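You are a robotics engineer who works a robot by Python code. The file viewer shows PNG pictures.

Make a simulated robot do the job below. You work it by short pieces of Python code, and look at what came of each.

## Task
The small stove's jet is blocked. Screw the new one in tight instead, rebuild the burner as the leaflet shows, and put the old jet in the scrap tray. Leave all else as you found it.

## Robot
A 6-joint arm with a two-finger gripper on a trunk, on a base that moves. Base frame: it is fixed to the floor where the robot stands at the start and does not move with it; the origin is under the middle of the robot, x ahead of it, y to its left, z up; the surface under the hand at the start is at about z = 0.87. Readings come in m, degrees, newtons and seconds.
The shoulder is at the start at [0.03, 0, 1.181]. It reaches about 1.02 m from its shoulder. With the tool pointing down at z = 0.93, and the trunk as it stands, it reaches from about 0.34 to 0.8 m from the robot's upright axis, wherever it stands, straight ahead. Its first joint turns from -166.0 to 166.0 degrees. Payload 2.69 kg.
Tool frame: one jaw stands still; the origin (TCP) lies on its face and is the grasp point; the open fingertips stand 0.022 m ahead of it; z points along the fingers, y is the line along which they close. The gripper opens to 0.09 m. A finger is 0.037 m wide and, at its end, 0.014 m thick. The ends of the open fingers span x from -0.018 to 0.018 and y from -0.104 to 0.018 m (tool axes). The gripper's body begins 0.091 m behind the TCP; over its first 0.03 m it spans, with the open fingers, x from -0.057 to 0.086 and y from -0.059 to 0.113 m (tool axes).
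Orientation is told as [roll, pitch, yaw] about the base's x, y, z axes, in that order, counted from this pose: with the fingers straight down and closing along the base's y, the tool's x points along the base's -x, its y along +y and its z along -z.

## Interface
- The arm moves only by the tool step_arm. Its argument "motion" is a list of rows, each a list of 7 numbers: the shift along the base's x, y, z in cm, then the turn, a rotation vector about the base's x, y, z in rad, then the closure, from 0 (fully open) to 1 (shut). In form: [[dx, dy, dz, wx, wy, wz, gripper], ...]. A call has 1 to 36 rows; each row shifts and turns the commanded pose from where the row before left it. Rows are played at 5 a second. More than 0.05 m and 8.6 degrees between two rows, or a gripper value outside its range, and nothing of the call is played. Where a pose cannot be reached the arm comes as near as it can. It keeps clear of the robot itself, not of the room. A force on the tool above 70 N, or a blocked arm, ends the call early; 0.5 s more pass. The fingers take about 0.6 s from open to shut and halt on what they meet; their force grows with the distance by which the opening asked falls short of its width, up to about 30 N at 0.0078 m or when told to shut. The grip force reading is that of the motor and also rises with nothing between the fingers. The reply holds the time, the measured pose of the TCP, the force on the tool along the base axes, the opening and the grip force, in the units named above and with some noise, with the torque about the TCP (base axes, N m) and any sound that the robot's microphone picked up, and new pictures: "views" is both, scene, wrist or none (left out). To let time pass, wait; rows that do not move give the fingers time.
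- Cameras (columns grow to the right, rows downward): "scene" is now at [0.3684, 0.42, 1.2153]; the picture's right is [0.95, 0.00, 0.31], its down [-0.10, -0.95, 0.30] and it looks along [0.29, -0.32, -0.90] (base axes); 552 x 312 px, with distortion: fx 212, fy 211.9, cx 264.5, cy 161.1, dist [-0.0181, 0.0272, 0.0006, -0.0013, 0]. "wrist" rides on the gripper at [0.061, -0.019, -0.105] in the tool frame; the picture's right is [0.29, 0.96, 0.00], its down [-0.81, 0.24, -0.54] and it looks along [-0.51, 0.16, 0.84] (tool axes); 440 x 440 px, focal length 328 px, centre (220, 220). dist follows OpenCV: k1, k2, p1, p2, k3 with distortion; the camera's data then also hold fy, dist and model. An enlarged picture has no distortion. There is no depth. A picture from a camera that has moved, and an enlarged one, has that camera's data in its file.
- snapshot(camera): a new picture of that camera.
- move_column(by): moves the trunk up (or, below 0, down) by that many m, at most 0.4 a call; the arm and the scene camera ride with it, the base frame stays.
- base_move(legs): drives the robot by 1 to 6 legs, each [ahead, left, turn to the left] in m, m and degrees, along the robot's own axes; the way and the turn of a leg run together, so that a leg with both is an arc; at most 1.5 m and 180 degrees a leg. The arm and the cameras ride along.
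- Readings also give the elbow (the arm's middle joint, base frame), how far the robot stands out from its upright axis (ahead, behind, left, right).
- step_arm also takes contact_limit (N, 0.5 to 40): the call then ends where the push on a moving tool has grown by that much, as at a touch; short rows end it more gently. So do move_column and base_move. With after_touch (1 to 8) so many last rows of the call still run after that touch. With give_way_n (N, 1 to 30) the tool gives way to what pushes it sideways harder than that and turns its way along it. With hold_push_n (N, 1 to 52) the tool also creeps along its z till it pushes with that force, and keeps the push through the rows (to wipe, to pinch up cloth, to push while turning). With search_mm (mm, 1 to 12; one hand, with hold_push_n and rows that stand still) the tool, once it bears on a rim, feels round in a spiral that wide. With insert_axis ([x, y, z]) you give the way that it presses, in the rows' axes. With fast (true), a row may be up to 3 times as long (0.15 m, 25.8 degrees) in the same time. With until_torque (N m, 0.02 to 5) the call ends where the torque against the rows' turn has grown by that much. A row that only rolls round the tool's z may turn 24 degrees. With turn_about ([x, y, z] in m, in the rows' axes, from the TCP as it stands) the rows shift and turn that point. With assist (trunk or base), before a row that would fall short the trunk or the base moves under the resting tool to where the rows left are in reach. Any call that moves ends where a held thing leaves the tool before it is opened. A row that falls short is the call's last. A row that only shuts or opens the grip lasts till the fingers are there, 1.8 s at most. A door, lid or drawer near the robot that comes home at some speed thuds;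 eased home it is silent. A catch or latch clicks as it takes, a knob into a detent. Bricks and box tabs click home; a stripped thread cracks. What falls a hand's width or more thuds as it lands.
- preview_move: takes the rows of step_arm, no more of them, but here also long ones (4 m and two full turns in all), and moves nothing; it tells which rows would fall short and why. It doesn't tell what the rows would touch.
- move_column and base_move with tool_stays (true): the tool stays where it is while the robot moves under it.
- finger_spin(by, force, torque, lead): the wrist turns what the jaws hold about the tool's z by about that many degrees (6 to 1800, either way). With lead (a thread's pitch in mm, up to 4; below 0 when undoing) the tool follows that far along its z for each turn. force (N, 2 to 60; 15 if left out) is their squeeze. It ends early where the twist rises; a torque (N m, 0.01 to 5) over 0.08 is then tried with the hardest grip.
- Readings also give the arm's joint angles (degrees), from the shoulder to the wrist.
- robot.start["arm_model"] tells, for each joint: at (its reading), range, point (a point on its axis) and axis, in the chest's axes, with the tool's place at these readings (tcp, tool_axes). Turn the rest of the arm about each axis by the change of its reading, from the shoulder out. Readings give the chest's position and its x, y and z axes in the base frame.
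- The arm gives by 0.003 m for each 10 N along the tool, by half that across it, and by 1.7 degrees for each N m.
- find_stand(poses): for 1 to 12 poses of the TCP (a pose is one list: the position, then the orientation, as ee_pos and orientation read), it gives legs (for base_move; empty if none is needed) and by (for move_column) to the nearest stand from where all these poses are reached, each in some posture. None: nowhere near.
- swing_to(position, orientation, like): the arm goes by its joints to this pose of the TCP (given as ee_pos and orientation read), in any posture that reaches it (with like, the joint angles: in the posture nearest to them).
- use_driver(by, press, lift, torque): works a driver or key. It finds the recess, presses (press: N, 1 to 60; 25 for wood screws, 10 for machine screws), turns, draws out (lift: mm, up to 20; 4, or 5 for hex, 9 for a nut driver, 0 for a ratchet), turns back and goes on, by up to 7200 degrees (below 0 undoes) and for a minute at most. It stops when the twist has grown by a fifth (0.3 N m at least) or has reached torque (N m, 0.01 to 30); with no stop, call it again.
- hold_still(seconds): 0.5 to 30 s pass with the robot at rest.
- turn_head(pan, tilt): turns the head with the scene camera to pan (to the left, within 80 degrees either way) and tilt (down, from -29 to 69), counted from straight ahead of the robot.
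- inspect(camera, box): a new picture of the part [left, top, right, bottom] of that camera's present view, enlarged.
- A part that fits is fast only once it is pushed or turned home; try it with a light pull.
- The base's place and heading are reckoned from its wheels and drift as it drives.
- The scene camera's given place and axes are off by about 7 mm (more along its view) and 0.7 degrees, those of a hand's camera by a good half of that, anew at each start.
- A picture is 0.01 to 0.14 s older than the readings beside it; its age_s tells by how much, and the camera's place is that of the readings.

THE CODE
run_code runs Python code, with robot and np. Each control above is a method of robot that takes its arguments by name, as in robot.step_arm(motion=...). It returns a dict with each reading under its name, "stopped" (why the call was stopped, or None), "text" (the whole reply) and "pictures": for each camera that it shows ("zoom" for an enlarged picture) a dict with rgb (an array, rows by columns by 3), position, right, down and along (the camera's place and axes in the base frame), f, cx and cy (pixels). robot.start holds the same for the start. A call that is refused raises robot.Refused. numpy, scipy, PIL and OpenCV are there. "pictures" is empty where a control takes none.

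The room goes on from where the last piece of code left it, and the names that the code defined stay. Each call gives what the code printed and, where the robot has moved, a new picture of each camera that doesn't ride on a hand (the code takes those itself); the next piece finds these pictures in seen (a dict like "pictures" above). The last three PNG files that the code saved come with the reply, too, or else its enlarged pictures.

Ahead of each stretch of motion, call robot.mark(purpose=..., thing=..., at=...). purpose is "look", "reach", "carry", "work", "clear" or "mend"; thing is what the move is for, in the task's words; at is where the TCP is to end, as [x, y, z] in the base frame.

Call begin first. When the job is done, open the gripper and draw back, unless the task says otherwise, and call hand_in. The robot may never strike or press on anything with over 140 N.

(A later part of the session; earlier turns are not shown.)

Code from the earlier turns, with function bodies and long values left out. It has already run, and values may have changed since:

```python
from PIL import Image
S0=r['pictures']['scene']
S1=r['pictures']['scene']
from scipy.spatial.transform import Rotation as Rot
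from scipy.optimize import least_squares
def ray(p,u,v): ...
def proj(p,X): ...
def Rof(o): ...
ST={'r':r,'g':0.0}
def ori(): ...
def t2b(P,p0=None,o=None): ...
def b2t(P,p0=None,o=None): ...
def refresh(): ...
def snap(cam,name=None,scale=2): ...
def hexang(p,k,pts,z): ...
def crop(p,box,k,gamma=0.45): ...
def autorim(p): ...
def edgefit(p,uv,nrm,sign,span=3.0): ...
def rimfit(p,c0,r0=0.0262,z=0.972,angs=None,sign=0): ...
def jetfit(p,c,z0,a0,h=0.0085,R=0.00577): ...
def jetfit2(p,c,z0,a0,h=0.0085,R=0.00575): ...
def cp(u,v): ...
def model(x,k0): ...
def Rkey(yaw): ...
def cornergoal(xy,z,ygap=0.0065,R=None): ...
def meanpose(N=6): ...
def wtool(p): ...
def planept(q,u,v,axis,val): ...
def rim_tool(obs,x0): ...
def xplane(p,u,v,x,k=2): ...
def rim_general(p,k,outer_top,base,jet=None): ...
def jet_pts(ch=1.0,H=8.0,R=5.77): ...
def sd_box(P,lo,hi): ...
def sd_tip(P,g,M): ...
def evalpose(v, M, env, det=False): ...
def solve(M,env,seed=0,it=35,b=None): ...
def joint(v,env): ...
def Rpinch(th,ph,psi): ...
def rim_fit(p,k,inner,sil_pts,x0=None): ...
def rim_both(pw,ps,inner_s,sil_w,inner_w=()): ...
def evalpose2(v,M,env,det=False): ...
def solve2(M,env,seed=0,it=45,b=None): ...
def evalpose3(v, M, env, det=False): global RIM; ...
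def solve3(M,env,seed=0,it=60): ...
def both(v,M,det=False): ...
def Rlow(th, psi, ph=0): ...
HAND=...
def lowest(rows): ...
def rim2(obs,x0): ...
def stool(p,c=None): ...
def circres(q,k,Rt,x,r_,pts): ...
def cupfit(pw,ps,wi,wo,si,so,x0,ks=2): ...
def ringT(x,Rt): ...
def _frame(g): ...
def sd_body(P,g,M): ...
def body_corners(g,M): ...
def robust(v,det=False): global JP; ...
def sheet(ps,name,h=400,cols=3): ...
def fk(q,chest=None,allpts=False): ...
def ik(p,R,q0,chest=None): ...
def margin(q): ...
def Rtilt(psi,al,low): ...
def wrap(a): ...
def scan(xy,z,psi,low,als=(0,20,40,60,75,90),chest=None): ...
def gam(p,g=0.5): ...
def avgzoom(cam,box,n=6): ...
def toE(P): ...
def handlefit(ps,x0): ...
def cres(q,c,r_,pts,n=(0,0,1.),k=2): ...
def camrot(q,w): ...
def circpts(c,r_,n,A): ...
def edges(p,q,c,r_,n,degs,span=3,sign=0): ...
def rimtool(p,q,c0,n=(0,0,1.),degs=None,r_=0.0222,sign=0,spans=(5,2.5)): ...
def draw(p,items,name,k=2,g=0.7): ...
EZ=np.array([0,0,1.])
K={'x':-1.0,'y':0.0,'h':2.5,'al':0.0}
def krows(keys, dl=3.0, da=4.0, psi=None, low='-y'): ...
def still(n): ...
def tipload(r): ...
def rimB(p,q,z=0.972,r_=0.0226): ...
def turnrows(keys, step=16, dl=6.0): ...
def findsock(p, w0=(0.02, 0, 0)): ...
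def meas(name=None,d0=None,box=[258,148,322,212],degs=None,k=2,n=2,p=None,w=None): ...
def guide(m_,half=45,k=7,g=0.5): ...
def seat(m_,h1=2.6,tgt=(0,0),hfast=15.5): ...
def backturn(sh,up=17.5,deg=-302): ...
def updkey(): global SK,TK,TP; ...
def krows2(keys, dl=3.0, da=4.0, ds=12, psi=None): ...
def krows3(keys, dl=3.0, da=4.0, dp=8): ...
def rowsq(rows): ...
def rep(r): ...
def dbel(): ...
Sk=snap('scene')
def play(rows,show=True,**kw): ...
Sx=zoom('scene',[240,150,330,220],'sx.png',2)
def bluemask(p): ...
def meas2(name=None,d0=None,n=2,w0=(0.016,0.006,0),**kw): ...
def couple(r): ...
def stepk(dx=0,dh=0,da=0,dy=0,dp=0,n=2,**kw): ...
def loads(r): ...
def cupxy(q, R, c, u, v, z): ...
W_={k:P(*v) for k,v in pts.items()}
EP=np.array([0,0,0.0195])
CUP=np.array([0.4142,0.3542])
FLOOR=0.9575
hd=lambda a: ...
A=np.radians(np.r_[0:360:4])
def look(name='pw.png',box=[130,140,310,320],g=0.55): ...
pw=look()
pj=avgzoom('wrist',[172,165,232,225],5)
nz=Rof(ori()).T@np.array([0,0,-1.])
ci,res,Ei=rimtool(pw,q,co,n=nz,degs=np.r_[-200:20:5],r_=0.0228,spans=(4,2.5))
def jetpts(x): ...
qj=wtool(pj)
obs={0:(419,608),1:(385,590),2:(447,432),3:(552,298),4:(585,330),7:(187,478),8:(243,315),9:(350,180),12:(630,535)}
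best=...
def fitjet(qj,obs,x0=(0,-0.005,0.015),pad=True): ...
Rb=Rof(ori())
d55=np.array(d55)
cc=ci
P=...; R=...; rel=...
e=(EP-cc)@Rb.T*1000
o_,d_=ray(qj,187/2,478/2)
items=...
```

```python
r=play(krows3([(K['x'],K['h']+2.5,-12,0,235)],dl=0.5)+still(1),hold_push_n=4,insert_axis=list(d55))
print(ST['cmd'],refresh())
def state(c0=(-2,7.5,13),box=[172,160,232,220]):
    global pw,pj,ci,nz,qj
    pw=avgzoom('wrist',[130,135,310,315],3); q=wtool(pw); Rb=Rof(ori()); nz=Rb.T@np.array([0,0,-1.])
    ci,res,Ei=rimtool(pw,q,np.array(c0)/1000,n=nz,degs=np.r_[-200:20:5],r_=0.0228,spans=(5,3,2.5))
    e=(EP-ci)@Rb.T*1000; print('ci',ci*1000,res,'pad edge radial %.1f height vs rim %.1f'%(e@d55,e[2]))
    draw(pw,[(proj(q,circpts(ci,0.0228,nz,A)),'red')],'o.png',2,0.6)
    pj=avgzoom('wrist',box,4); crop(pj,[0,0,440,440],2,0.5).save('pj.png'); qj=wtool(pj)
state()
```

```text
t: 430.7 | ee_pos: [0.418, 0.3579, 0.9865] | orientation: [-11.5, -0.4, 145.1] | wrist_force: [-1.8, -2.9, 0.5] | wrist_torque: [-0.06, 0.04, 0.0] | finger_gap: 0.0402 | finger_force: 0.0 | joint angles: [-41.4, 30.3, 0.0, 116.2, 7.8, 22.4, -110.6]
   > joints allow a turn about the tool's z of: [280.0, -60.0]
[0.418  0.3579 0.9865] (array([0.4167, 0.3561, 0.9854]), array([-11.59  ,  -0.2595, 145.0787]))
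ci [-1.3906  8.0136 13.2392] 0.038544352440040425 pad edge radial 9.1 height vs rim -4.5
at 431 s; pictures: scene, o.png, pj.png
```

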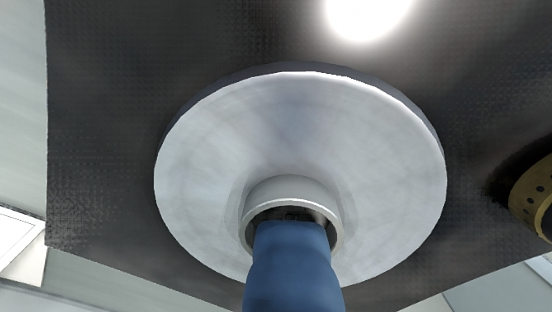

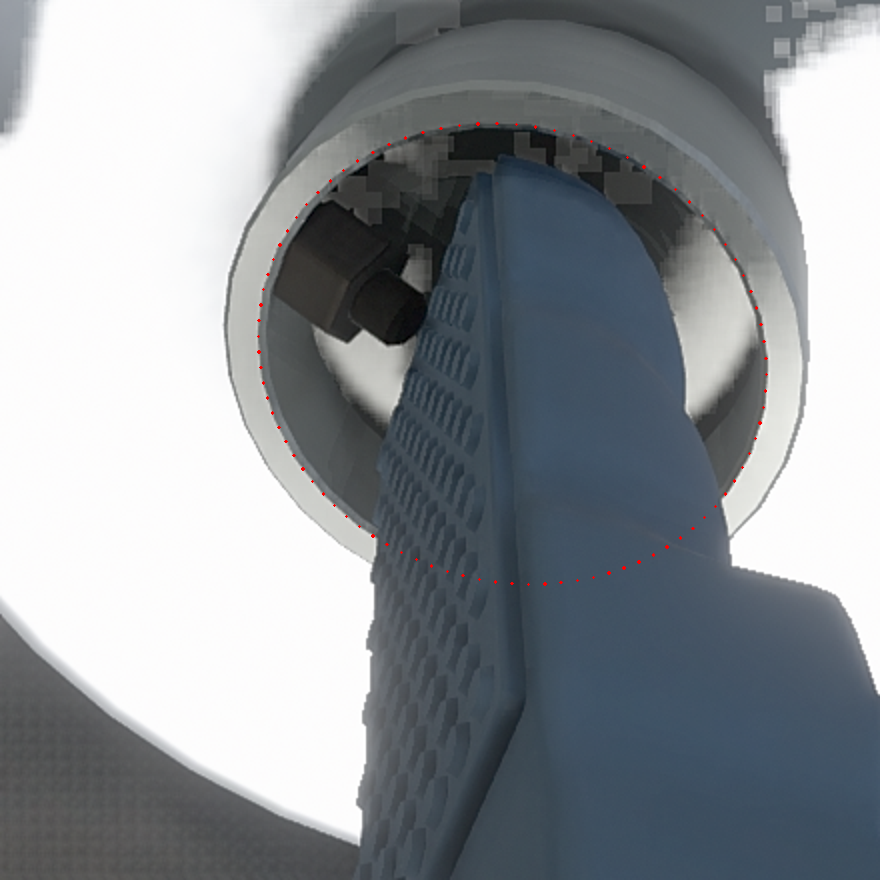

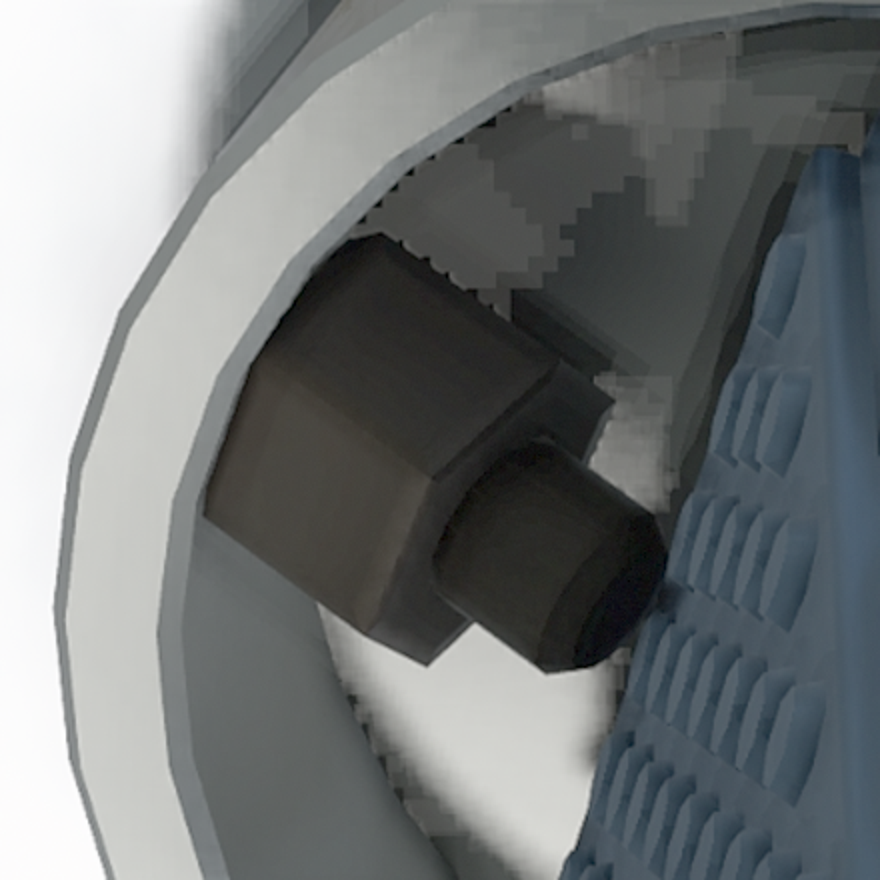

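```python
robot.mark(purpose='mend',thing='old jet: square it on the cup wall again',at=[0.4175,0.358,0.982])
r=play(krows3([(K['x'],K['h']-4.8,-12,0,235)],dl=0.6)+still(1),hold_push_n=4,insert_axis=list(d55))
print(ST['cmd'],refresh())
state((-1.5,7.3,9))
```

```text
t: 432.7 | ee_pos: [0.4174, 0.3575, 0.9804] | orientation: [-11.6, -0.4, 145.0] | wrist_force: [-2.8, -1.7, 0.2] | wrist_torque: [-0.05, 0.04, -0.01] | finger_gap: 0.0402 | finger_force: 0.0 | joint angles: [-41.4, 30.9, 0.0, 116.3, 8.1, 21.8, -110.8]
   > joints allow a turn about the tool's z of: [280.0, -60.0]
[0.4174 0.3575 0.9804] (array([0.4167, 0.3572, 0.9811]), array([-11.5974,  -0.3028, 145.1322]))
ci [-1.7217  7.5091  7.9792] 0.02806582569338245 pad edge radial 9.7 height vs rim -9.8
at 433 s; pictures: scene, o.png, pj.png
```

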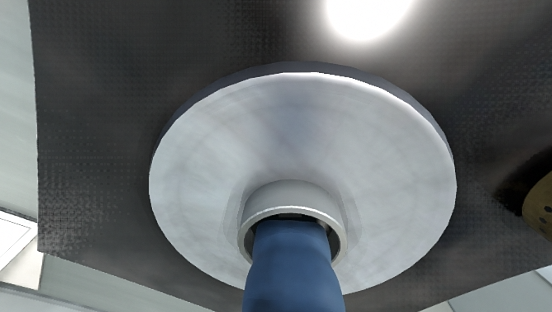

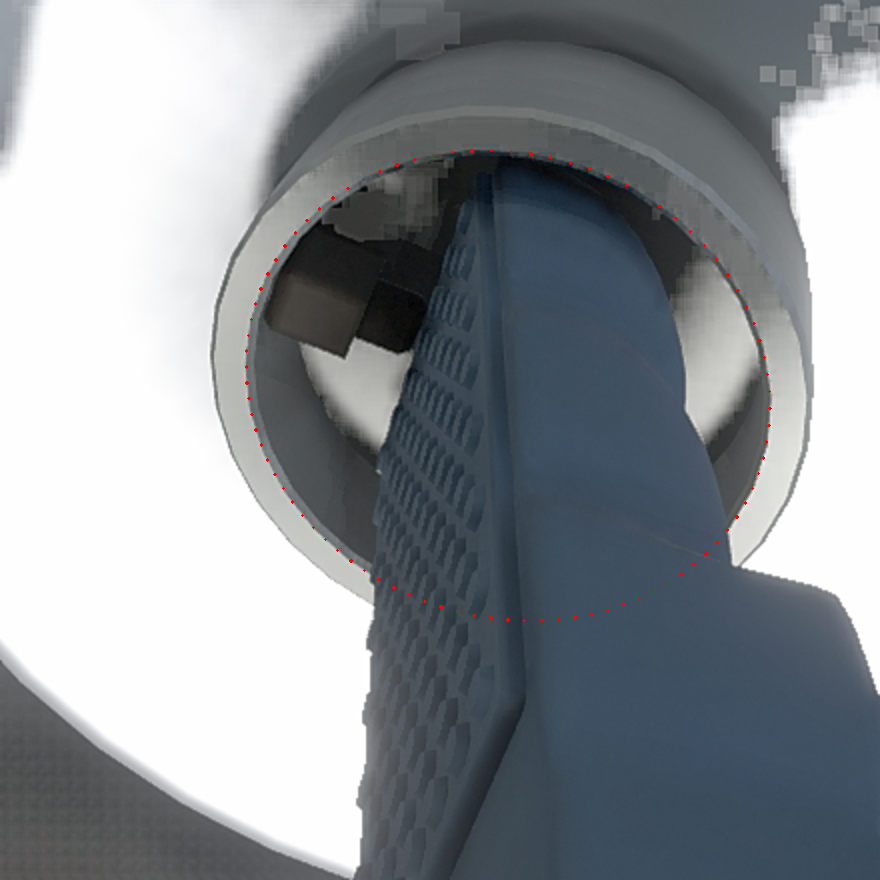

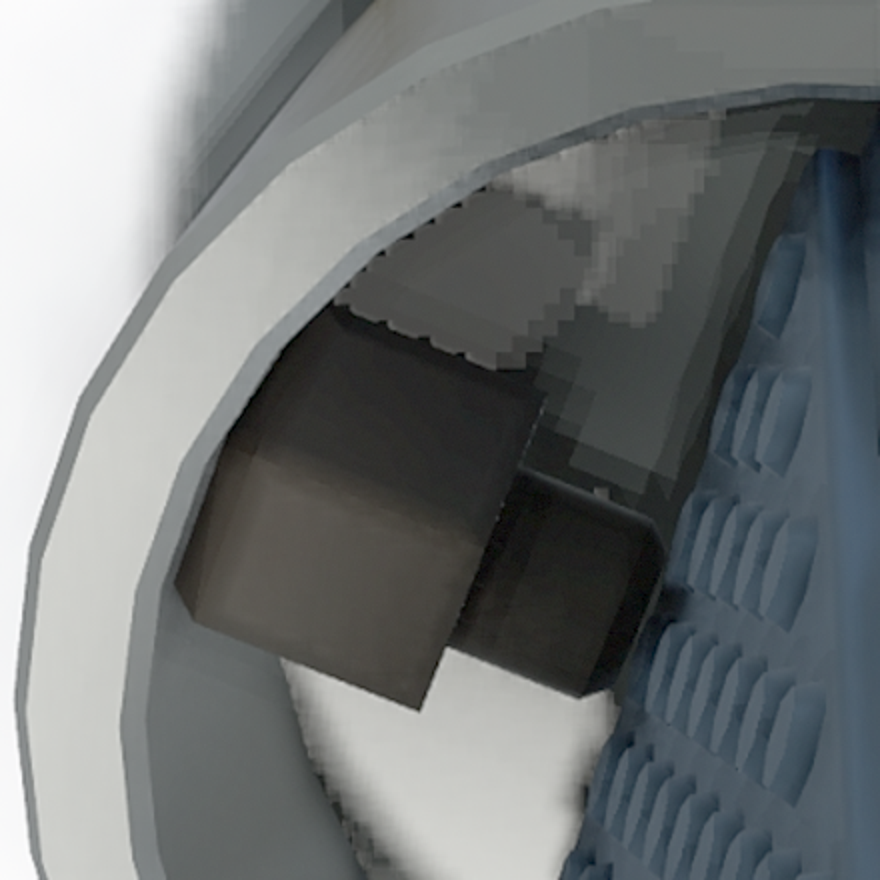

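```python
robot.mark(purpose='work',thing='old jet: slide it up the cup wall and over the rim',at=[0.4175,0.358,0.985])
r=play(krows3([(K['x'],K['h']+3.2,-12,0,235)],dl=0.4)+still(1),hold_push_n=3,insert_axis=list(d55))
print(ST['cmd'],refresh())
state((-1.5,7.7,11))
```

```text
t: 434.7 | ee_pos: [0.4167, 0.3576, 0.9832] | orientation: [-11.5, -0.4, 145.1] | wrist_force: [-1.4, -2.6, 0.2] | wrist_torque: [-0.07, 0.02, -0.04] | finger_gap: 0.0402 | finger_force: 0.1 | joint angles: [-41.4, 30.5, 0.0, 116.3, 7.9, 22.1, -110.6]
   > joints allow a turn about the tool's z of: [280.0, -60.0]
[0.4167 0.3576 0.9832] (array([0.4164, 0.3573, 0.9844]), array([-11.5773,  -0.2978, 145.0281]))
ci [-1.4724  7.8203 11.1357] 0.0432870338312203 pad edge radial 9.3 height vs rim -6.6
at 435 s; pictures: scene, o.png, pj.png
```

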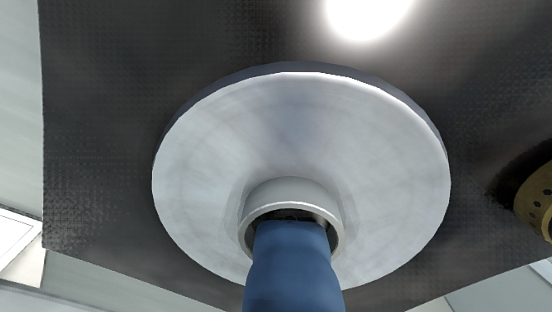

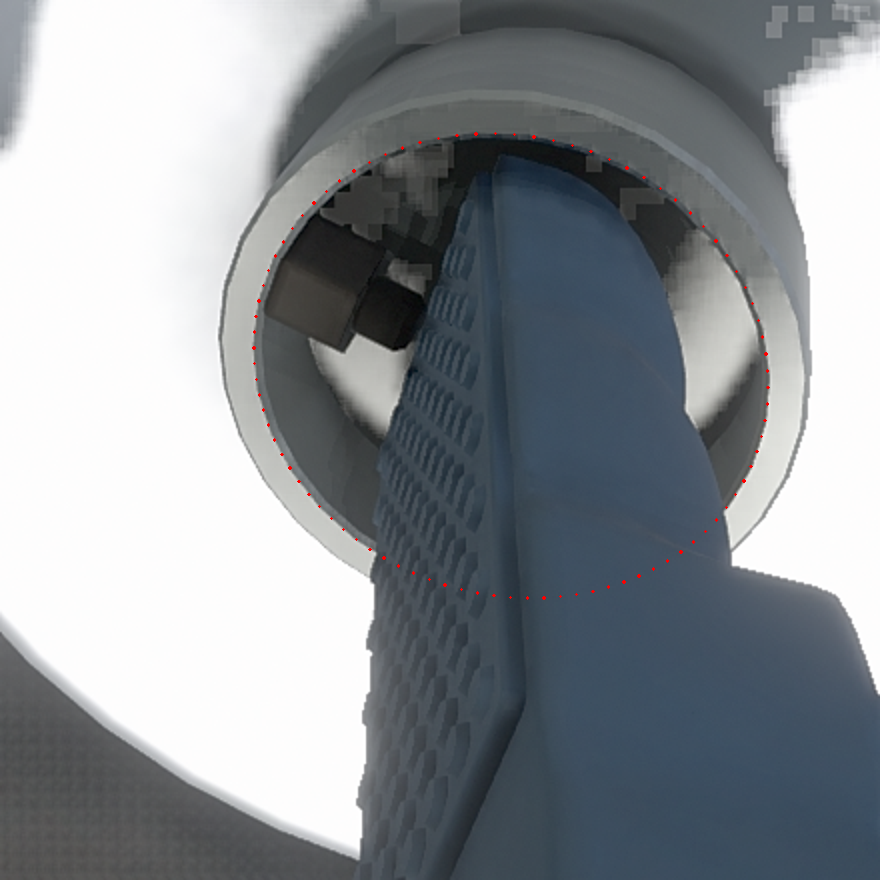

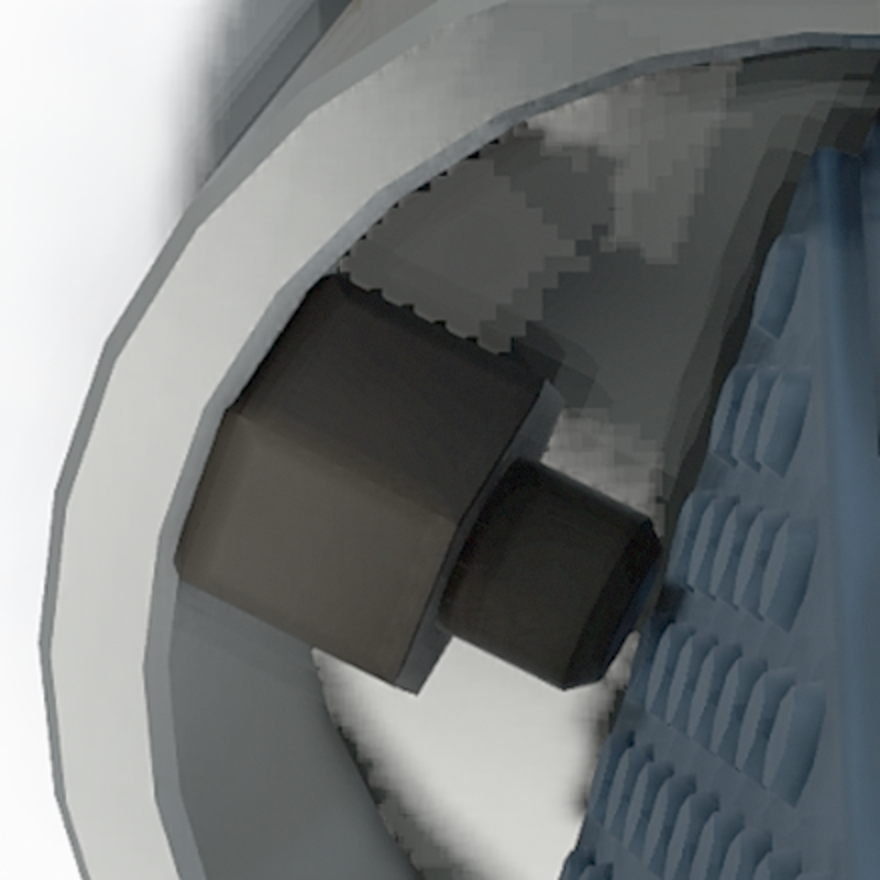

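```python
r=play(krows3([(K['x'],K['h']+2.0,-12,0,235)],dl=0.4)+still(1),hold_push_n=3,insert_axis=list(d55))
print(ST['cmd'],refresh())
state((-1.4,8.1,13))
```

```text
t: 436.1 | ee_pos: [0.4171, 0.3569, 0.9857] | orientation: [-11.5, -0.4, 145.1] | wrist_force: [-2.5, -3.7, 0.0] | wrist_torque: [-0.08, 0.04, -0.01] | finger_gap: 0.0402 | finger_force: 0.1 | joint angles: [-41.4, 30.3, 0.0, 116.3, 7.9, 22.4, -110.6]
   > joints allow a turn about the tool's z of: [280.0, -60.0]
[0.4171 0.3569 0.9857] (array([0.4151, 0.3563, 0.9851]), array([-11.555 ,  -0.2597, 145.035 ]))
ci [-1.6091  8.0471 13.0636] 0.03574237102375172 pad edge radial 9.2 height vs rim -4.7
at 436 s; pictures: scene, o.png, pj.png
```

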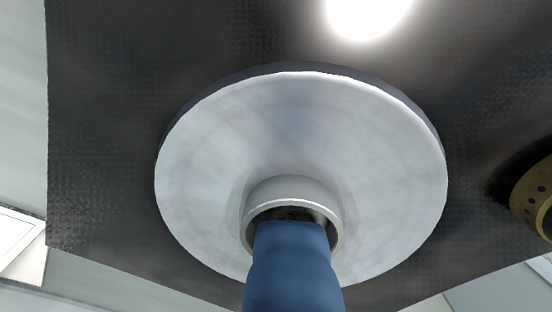

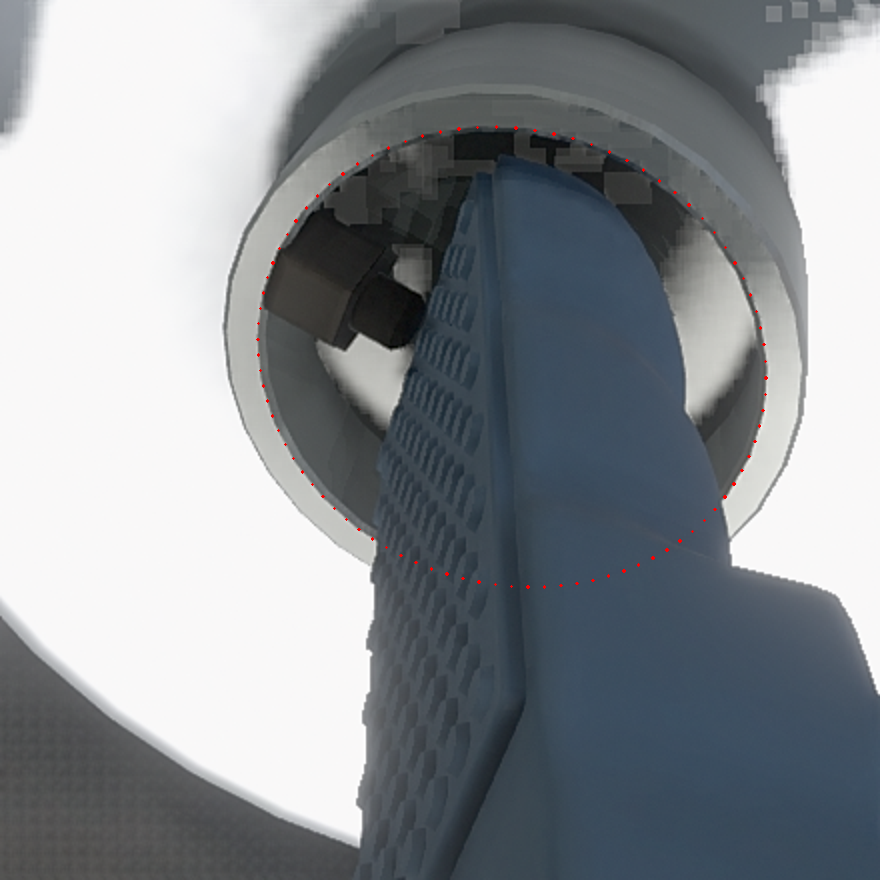

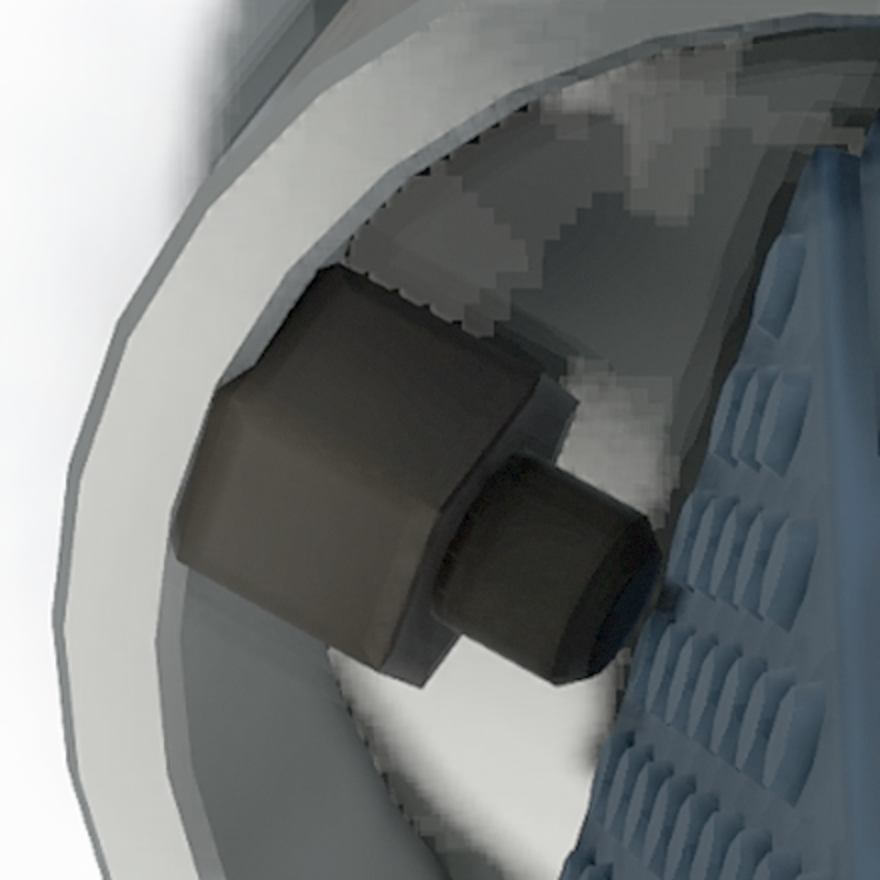

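```python
r=play(krows3([(K['x'],K['h']+5.0,-12,0,235)],dl=0.5)+still(1),hold_push_n=3,insert_axis=list(d55))
print(ST['cmd'],refresh())
state((-1.5,8.7,18),box=[172,155,232,215])
```

```text
t: 438.6 | ee_pos: [0.4167, 0.3575, 0.9927] | orientation: [-11.7, -0.3, 145.0] | wrist_force: [-0.9, -1.1, 0.1] | wrist_torque: [-0.06, 0.01, -0.03] | finger_gap: 0.0402 | finger_force: 0.0 | joint angles: [-41.5, 29.5, 0.0, 116.3, 7.7, 22.9, -110.3]
   > joints allow a turn about the tool's z of: [280.0, -60.0]
[0.4167 0.3575 0.9927] (array([0.4161, 0.3588, 0.9915]), array([-11.8211,  -0.2308, 145.0486]))
ci [-1.4426  9.473  20.0122] 0.08859442890125566 pad edge radial 9.2 height vs rim 2.4
at 439 s; pictures: scene, o.png, pj.png
```

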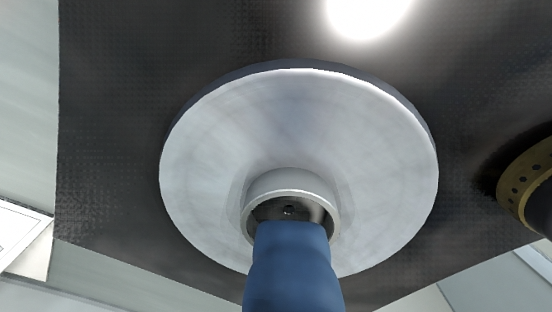

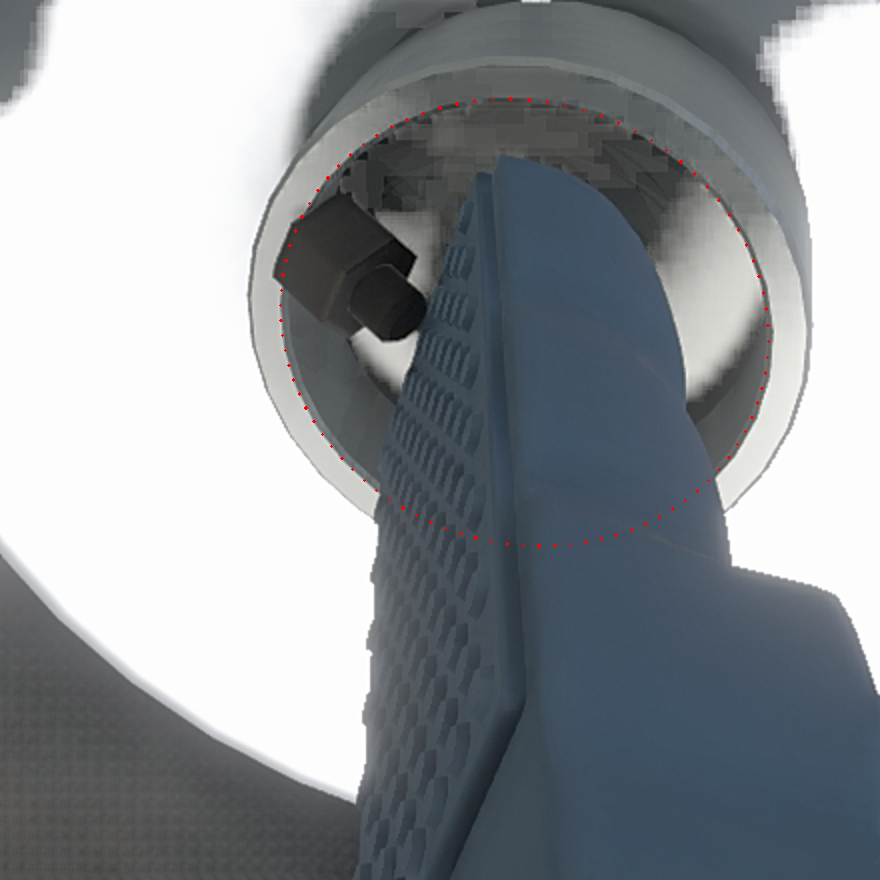

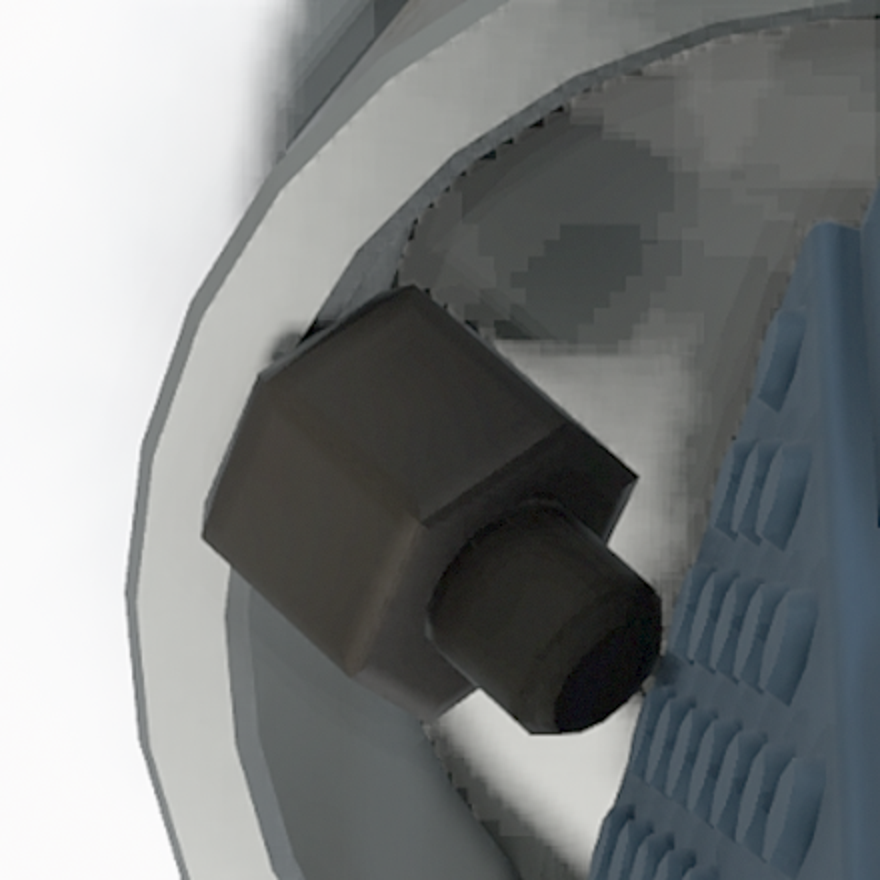

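```python
r=play(still(1)+krows3([(K['x']-0.8,K['h']+4.0,-12,0,235)],dl=0.45)+still(1),hold_push_n=3.5,insert_axis=list(d55))
print(ST['cmd'],refresh())
state((-1.5,12,24),box=[172,150,232,210])
```

```text
t: 441.3 | ee_pos: [0.4198, 0.3628, 0.9964] | orientation: [-11.7, -0.3, 145.0] | wrist_force: [-0.2, -1.6, 1.6] | wrist_torque: [0.02, -0.02, 0.0] | finger_gap: 0.0402 | finger_force: 0.1 | joint angles: [-41.7, 29.5, 0.0, 115.3, 7.3, 23.8, -109.7]
   > joints allow a turn about the tool's z of: [280.0, -60.0]
[0.4198 0.3628 0.9964] (array([0.4188, 0.3612, 0.9983]), array([-11.739 ,  -0.212 , 145.1614]))
ci [ 0.1899 12.4371 19.7796] 0.2015612771396041 pad edge radial 12.1 height vs rim 2.8
at 441 s; pictures: scene, o.png, pj.png
```

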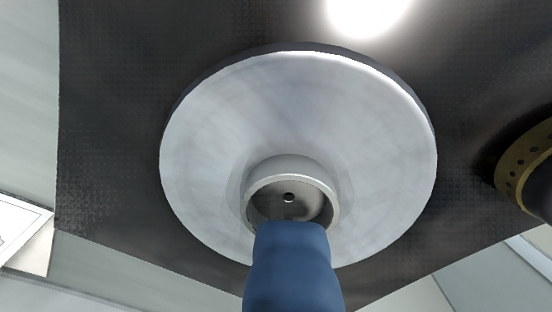

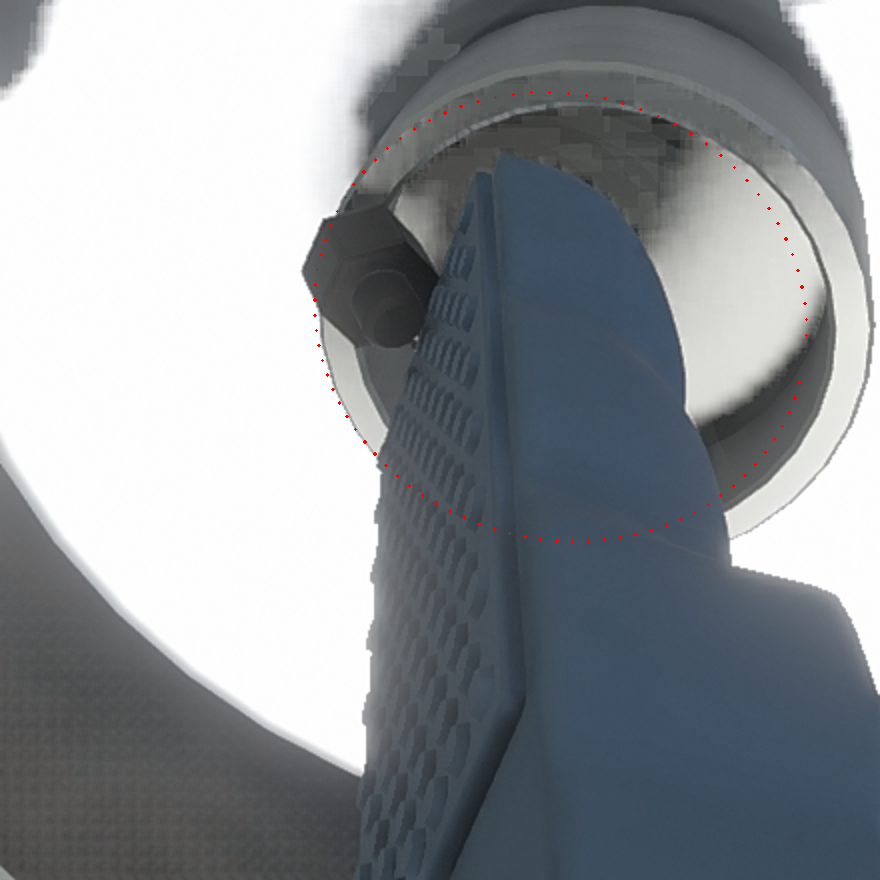

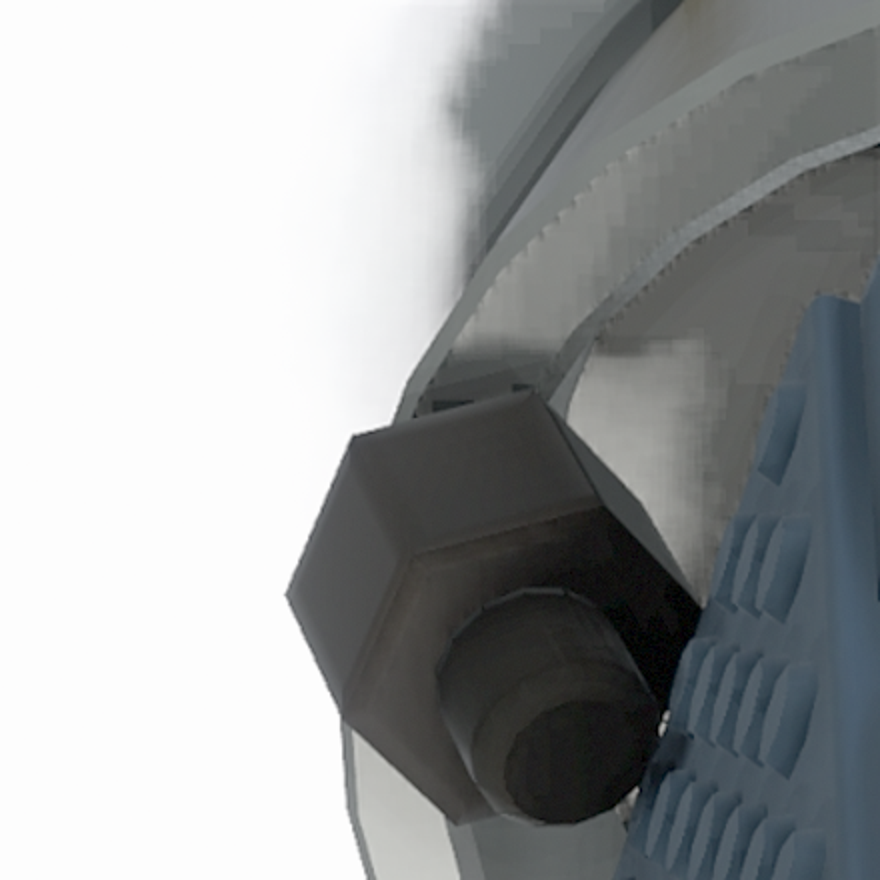

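```python
r=play(krows3([(K['x']-3,K['h']+1.6,-12,0,235),(K['x']-13,K['h']+2.0,-12,0,235)],dl=1.0)+still(2),contact_limit=8)
print(ST['cmd'],refresh())
w=snap('wrist','w.png',2)
pj=avgzoom('wrist',[130,110,290,270],3); crop(pj,[0,0,440,440],2,0.7).save('pj.png')
```

```text
t: 445.1 | ee_pos: [0.4265, 0.373, 0.9983] | orientation: [-11.7, -0.2, 145.1] | wrist_force: [0.3, 0.5, 0.6] | wrist_torque: [-0.01, 0.02, 0.0] | finger_gap: 0.0402 | finger_force: 0.0 | joint angles: [-42.0, 30.6, 0.0, 113.1, 6.8, 24.9, -108.9]
   > mean force: [0.18, 0.41, 2.38]
   > joints allow a turn about the tool's z of: [280.0, -60.0]
[0.4273 0.3734 0.9984] (array([0.4272, 0.3719, 0.9975]), array([-11.7064,  -0.3514, 145.1623]))
at 445 s; pictures: scene, w.png, pj.png
```

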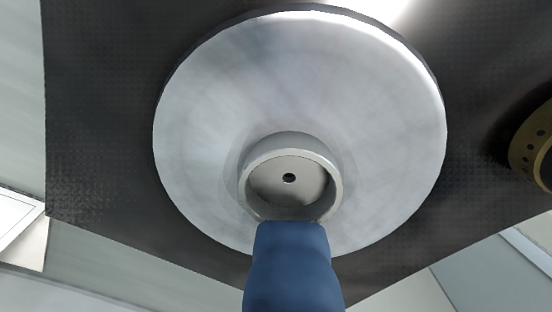

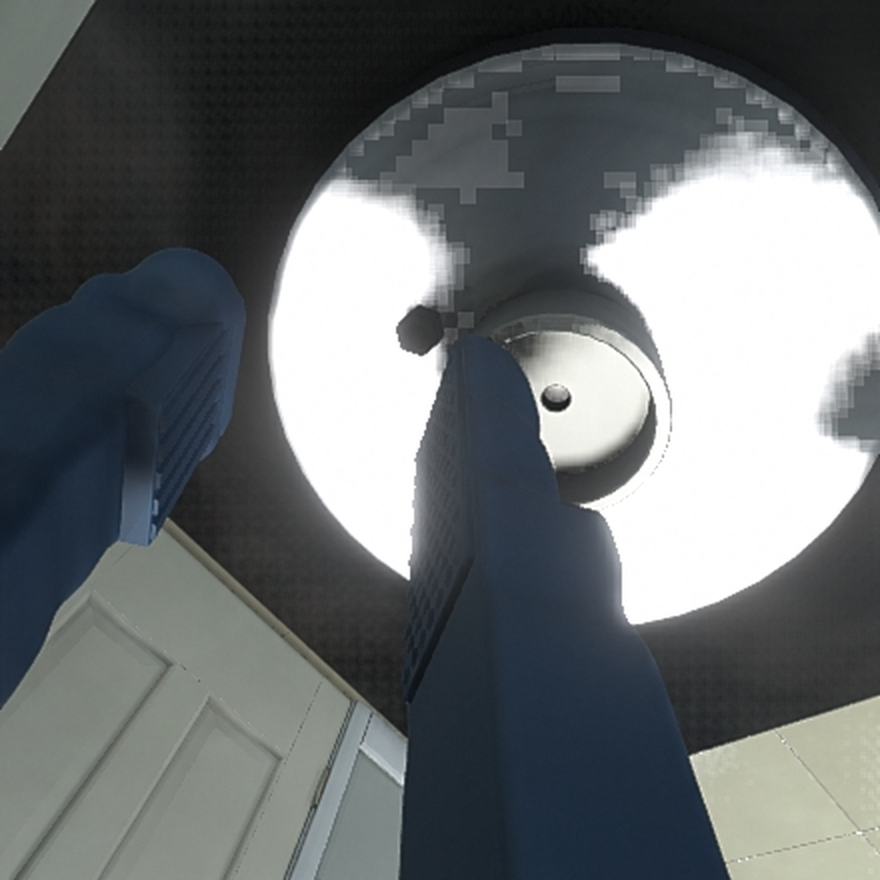

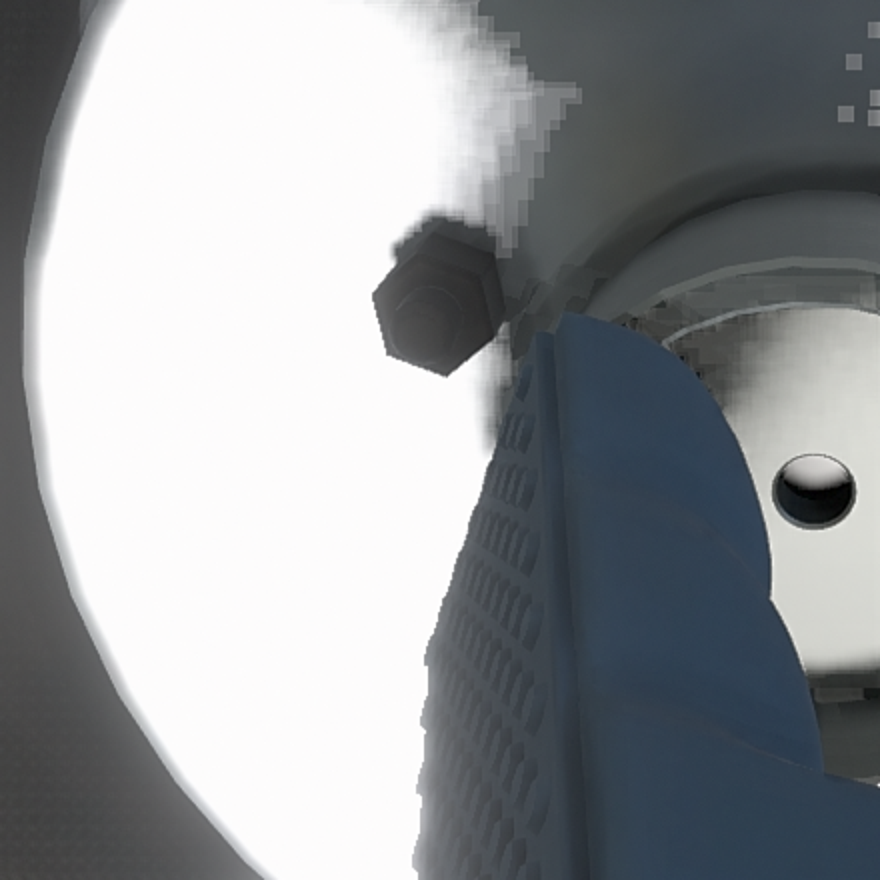

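```python
pj=avgzoom('wrist',[185,140,235,190],5); crop(pj,[0,0,440,440],2,0.6).save('pj.png'); qj=wtool(pj)
pw=avgzoom('wrist',[190,110,370,290],3); q=wtool(pw); Rb=Rof(ori()); nz=Rb.T@np.array([0,0,-1.])
c0=b2t([CUP[0],CUP[1],0.9715]); print(c0*1000)
ci,res,Ei=rimtool(pw,q,c0,n=nz,degs=np.r_[-200:140:5],r_=0.0228,spans=(6,3,2.5)); print(ci*1000,res)
draw(pw,[(proj(q,circpts(ci,0.0228,nz,A)),'red'),(proj(q,circpts(ci+nz*0.0175,0.0262,nz,A)),'cyan'),(proj(q,circpts(ci+nz*0.014,0.00385,nz,A)),'lime')],'o.png',2,0.6)
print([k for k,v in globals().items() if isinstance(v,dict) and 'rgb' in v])
```

```text
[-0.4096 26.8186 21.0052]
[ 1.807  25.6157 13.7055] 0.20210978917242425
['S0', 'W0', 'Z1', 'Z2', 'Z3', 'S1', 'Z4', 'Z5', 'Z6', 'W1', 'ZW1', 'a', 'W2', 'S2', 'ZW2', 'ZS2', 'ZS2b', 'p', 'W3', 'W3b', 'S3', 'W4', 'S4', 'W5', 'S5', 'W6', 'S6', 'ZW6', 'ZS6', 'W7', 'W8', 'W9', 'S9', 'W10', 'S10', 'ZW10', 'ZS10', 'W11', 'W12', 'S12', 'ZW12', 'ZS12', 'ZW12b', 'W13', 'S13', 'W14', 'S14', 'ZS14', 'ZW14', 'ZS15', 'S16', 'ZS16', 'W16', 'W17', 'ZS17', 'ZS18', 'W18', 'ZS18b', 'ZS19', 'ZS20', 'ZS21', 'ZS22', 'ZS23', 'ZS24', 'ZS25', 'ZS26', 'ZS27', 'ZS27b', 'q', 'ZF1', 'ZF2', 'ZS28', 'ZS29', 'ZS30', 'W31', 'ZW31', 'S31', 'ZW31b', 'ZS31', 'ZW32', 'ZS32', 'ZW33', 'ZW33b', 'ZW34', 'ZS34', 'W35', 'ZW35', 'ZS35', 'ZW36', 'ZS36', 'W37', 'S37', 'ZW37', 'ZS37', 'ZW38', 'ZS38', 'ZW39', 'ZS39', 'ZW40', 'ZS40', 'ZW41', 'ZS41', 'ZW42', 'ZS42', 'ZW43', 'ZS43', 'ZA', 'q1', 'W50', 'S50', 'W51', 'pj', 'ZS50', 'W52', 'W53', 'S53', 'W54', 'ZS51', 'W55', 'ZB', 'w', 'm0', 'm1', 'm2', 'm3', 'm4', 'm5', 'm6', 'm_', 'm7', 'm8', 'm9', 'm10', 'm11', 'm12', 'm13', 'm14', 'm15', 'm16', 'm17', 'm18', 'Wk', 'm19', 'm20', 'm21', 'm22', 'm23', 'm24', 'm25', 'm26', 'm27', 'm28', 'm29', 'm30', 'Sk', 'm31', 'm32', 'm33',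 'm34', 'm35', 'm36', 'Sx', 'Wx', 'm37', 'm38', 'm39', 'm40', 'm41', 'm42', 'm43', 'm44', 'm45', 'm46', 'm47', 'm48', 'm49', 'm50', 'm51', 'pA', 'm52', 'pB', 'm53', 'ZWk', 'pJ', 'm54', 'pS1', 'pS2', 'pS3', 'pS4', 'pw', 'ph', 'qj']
at 445 s; pictures: pj.png, o.png
```

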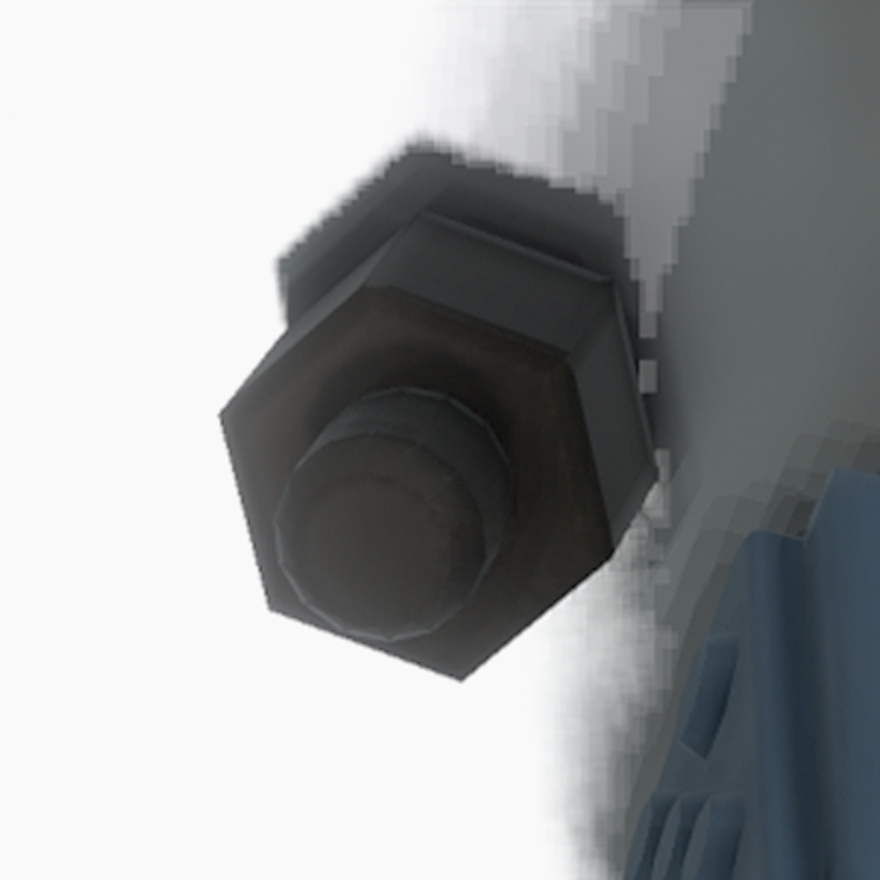

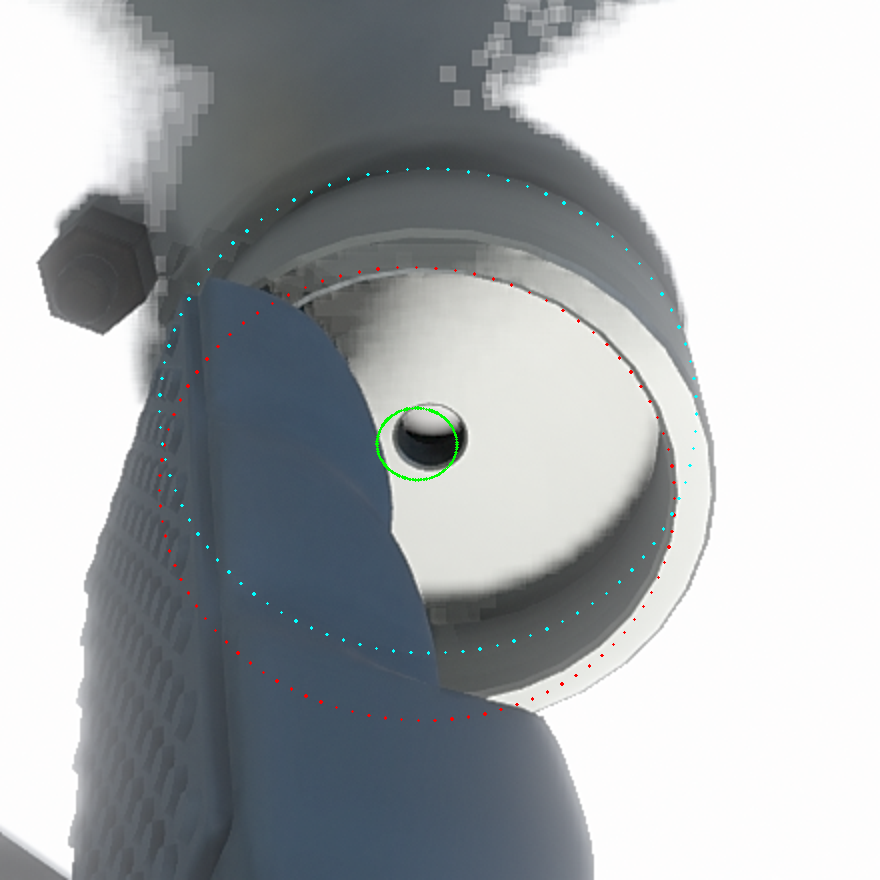

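```python
hexpx=np.array([(219,413),(269,608),(461,682),(612,553),(566,352),(367,285)])/2
def onplane(q,uv,P,n):
    o,d=ray(q,*uv); return o+d*((P-o)@n)/(d@n)
holeT=onplane(q,(431/2,437/2),b2t([CUP[0],CUP[1],FLOOR]),nz); print('hole in tool',holeT*1000,'base',t2b(holeT))
for hz in (-3.5+7.5,-3.5+7.5+3):
    Pp=np.array([onplane(qj,u,holeT-nz*hz/1000,nz) for u in hexpx]); cj=Pp.mean(0)
    rel=(cj-holeT)@Rb.T*1000; v=(Pp-cj)@Rb.T*1000
    print(hz,'rel',rel,np.hypot(*rel[:2]),np.degrees(np.arctan2(rel[1],rel[0])),'R',np.linalg.norm(v,axis=1).round(2),'ang',np.degrees(np.arctan2(v[:,1],v[:,0])).round(0)%60)
ims_=[crop(x,[0,0,x['rgb'].shape[1],x['rgb'].shape[0]],1.4,0.9) for x in (S0,S1,Sk,Sx)]
W_=Image.new('RGB',(ims_[0].width*2,ims_[0].height*2))
for i,im in enumerate(ims_): W_.paste(im,((i%2)*ims_[0].width,(i//2)*ims_[0].height))
W_.save('ov.png')
```

```text
hole in tool [-0.0898 31.8404 34.2604] base [0.4131 0.3522 0.9575]
4.0 rel [25.3554 28.0381  4.    ] 37.80252492753288 47.876403898486465 R [5.74 5.79 5.84 5.74 5.86 5.69] ang [56. 55. 54. 56. 56. 55.]
7.0 rel [26.1961 27.0158  7.    ] 37.63099825583083 45.88249552718364 R [5.63 5.68 5.72 5.63 5.75 5.57] ang [56. 55. 54. 56. 56. 55.]
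Traceback (most recent call last):
  File "code213", line 9, in <module>
    ims_=[crop(x,[0,0,x['rgb'].shape[1],x['rgb'].shape[0]],1.4,0.9) for x in (S0,S1,Sk,Sx)]
          ~~~~^^^^^^^^^^^^^^^^^^^^^^^^^^^^^^^^^^^^^^^^^^^^^^^^^^^^^
  File "code47", line 4, in crop
    im=Image.fromarray(a).crop(box); return im.resize((im.width*k,im.height*k),Image.BICUBIC)
                                            ~~~~~~~~~^^^^^^^^^^^^^^^^^^^^^^^^^^^^^^^^^^^^^^^^
TypeError: 'float' object cannot be interpreted as an integer
at 445 s; pictures: none, as the robot has not moved
```

```python
ims_=[crop(x,[0,0,x['rgb'].shape[1],x['rgb'].shape[0]],1,0.9).resize((790,446),Image.BICUBIC) for x in (S0,S1,Sk,Sx)]
W_=Image.new('RGB',(790*2,446*2))
for i,im in enumerate(ims_): W_.paste(im,((i%2)*790,(i//2)*446))
W_.save('ov.png')
print(HAND if np.size(HAND)<200 else np.shape(HAND))
```

```text
[[-0.057 -0.059 -0.091]
 [-0.057 -0.059 -0.121]
 [-0.057  0.113 -0.091]
 [-0.057  0.113 -0.121]
 [ 0.086 -0.059 -0.091]
 [ 0.086 -0.059 -0.121]
 [ 0.086  0.113 -0.091]
 [ 0.086  0.113 -0.121]
 [-0.018 -0.035  0.022]
 [-0.018 -0.035 -0.03 ]
 [-0.018  0.014  0.022]
 [-0.018  0.014 -0.03 ]
 [ 0.018 -0.035  0.022]
 [ 0.018 -0.035 -0.03 ]
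 [ 0.018  0.014  0.022]
 [ 0.018  0.014 -0.03 ]
 [ 0.075  0.    -0.15 ]
 [ 0.075  0.    -0.25 ]
 [ 0.053  0.053 -0.15 ]
 [ 0.053  0.053 -0.25 ]
 [ 0.     0.075 -0.15 ]
 [ 0.     0.075 -0.25 ]
 [-0.053  0.053 -0.15 ]
 [-0.053  0.053 -0.25 ]
 [-0.075  0.    -0.15 ]
 [-0.075  0.    -0.25 ]
 [-0.053 -0.053 -0.15 ]
 [-0.053 -0.053 -0.25 ]
 [-0.    -0.075 -0.15 ]
 [-0.    -0.075 -0.25 ]
 [ 0.053 -0.053 -0.15 ]
 [ 0.053 -0.053 -0.25 ]
 [-0.04   0.125 -0.05 ]
 [-0.04   0.125 -0.17 ]
 [ 0.04   0.125 -0.05 ]
 [ 0.04   0.125 -0.17 ]]
at 445 s; pictures: ov.png
```

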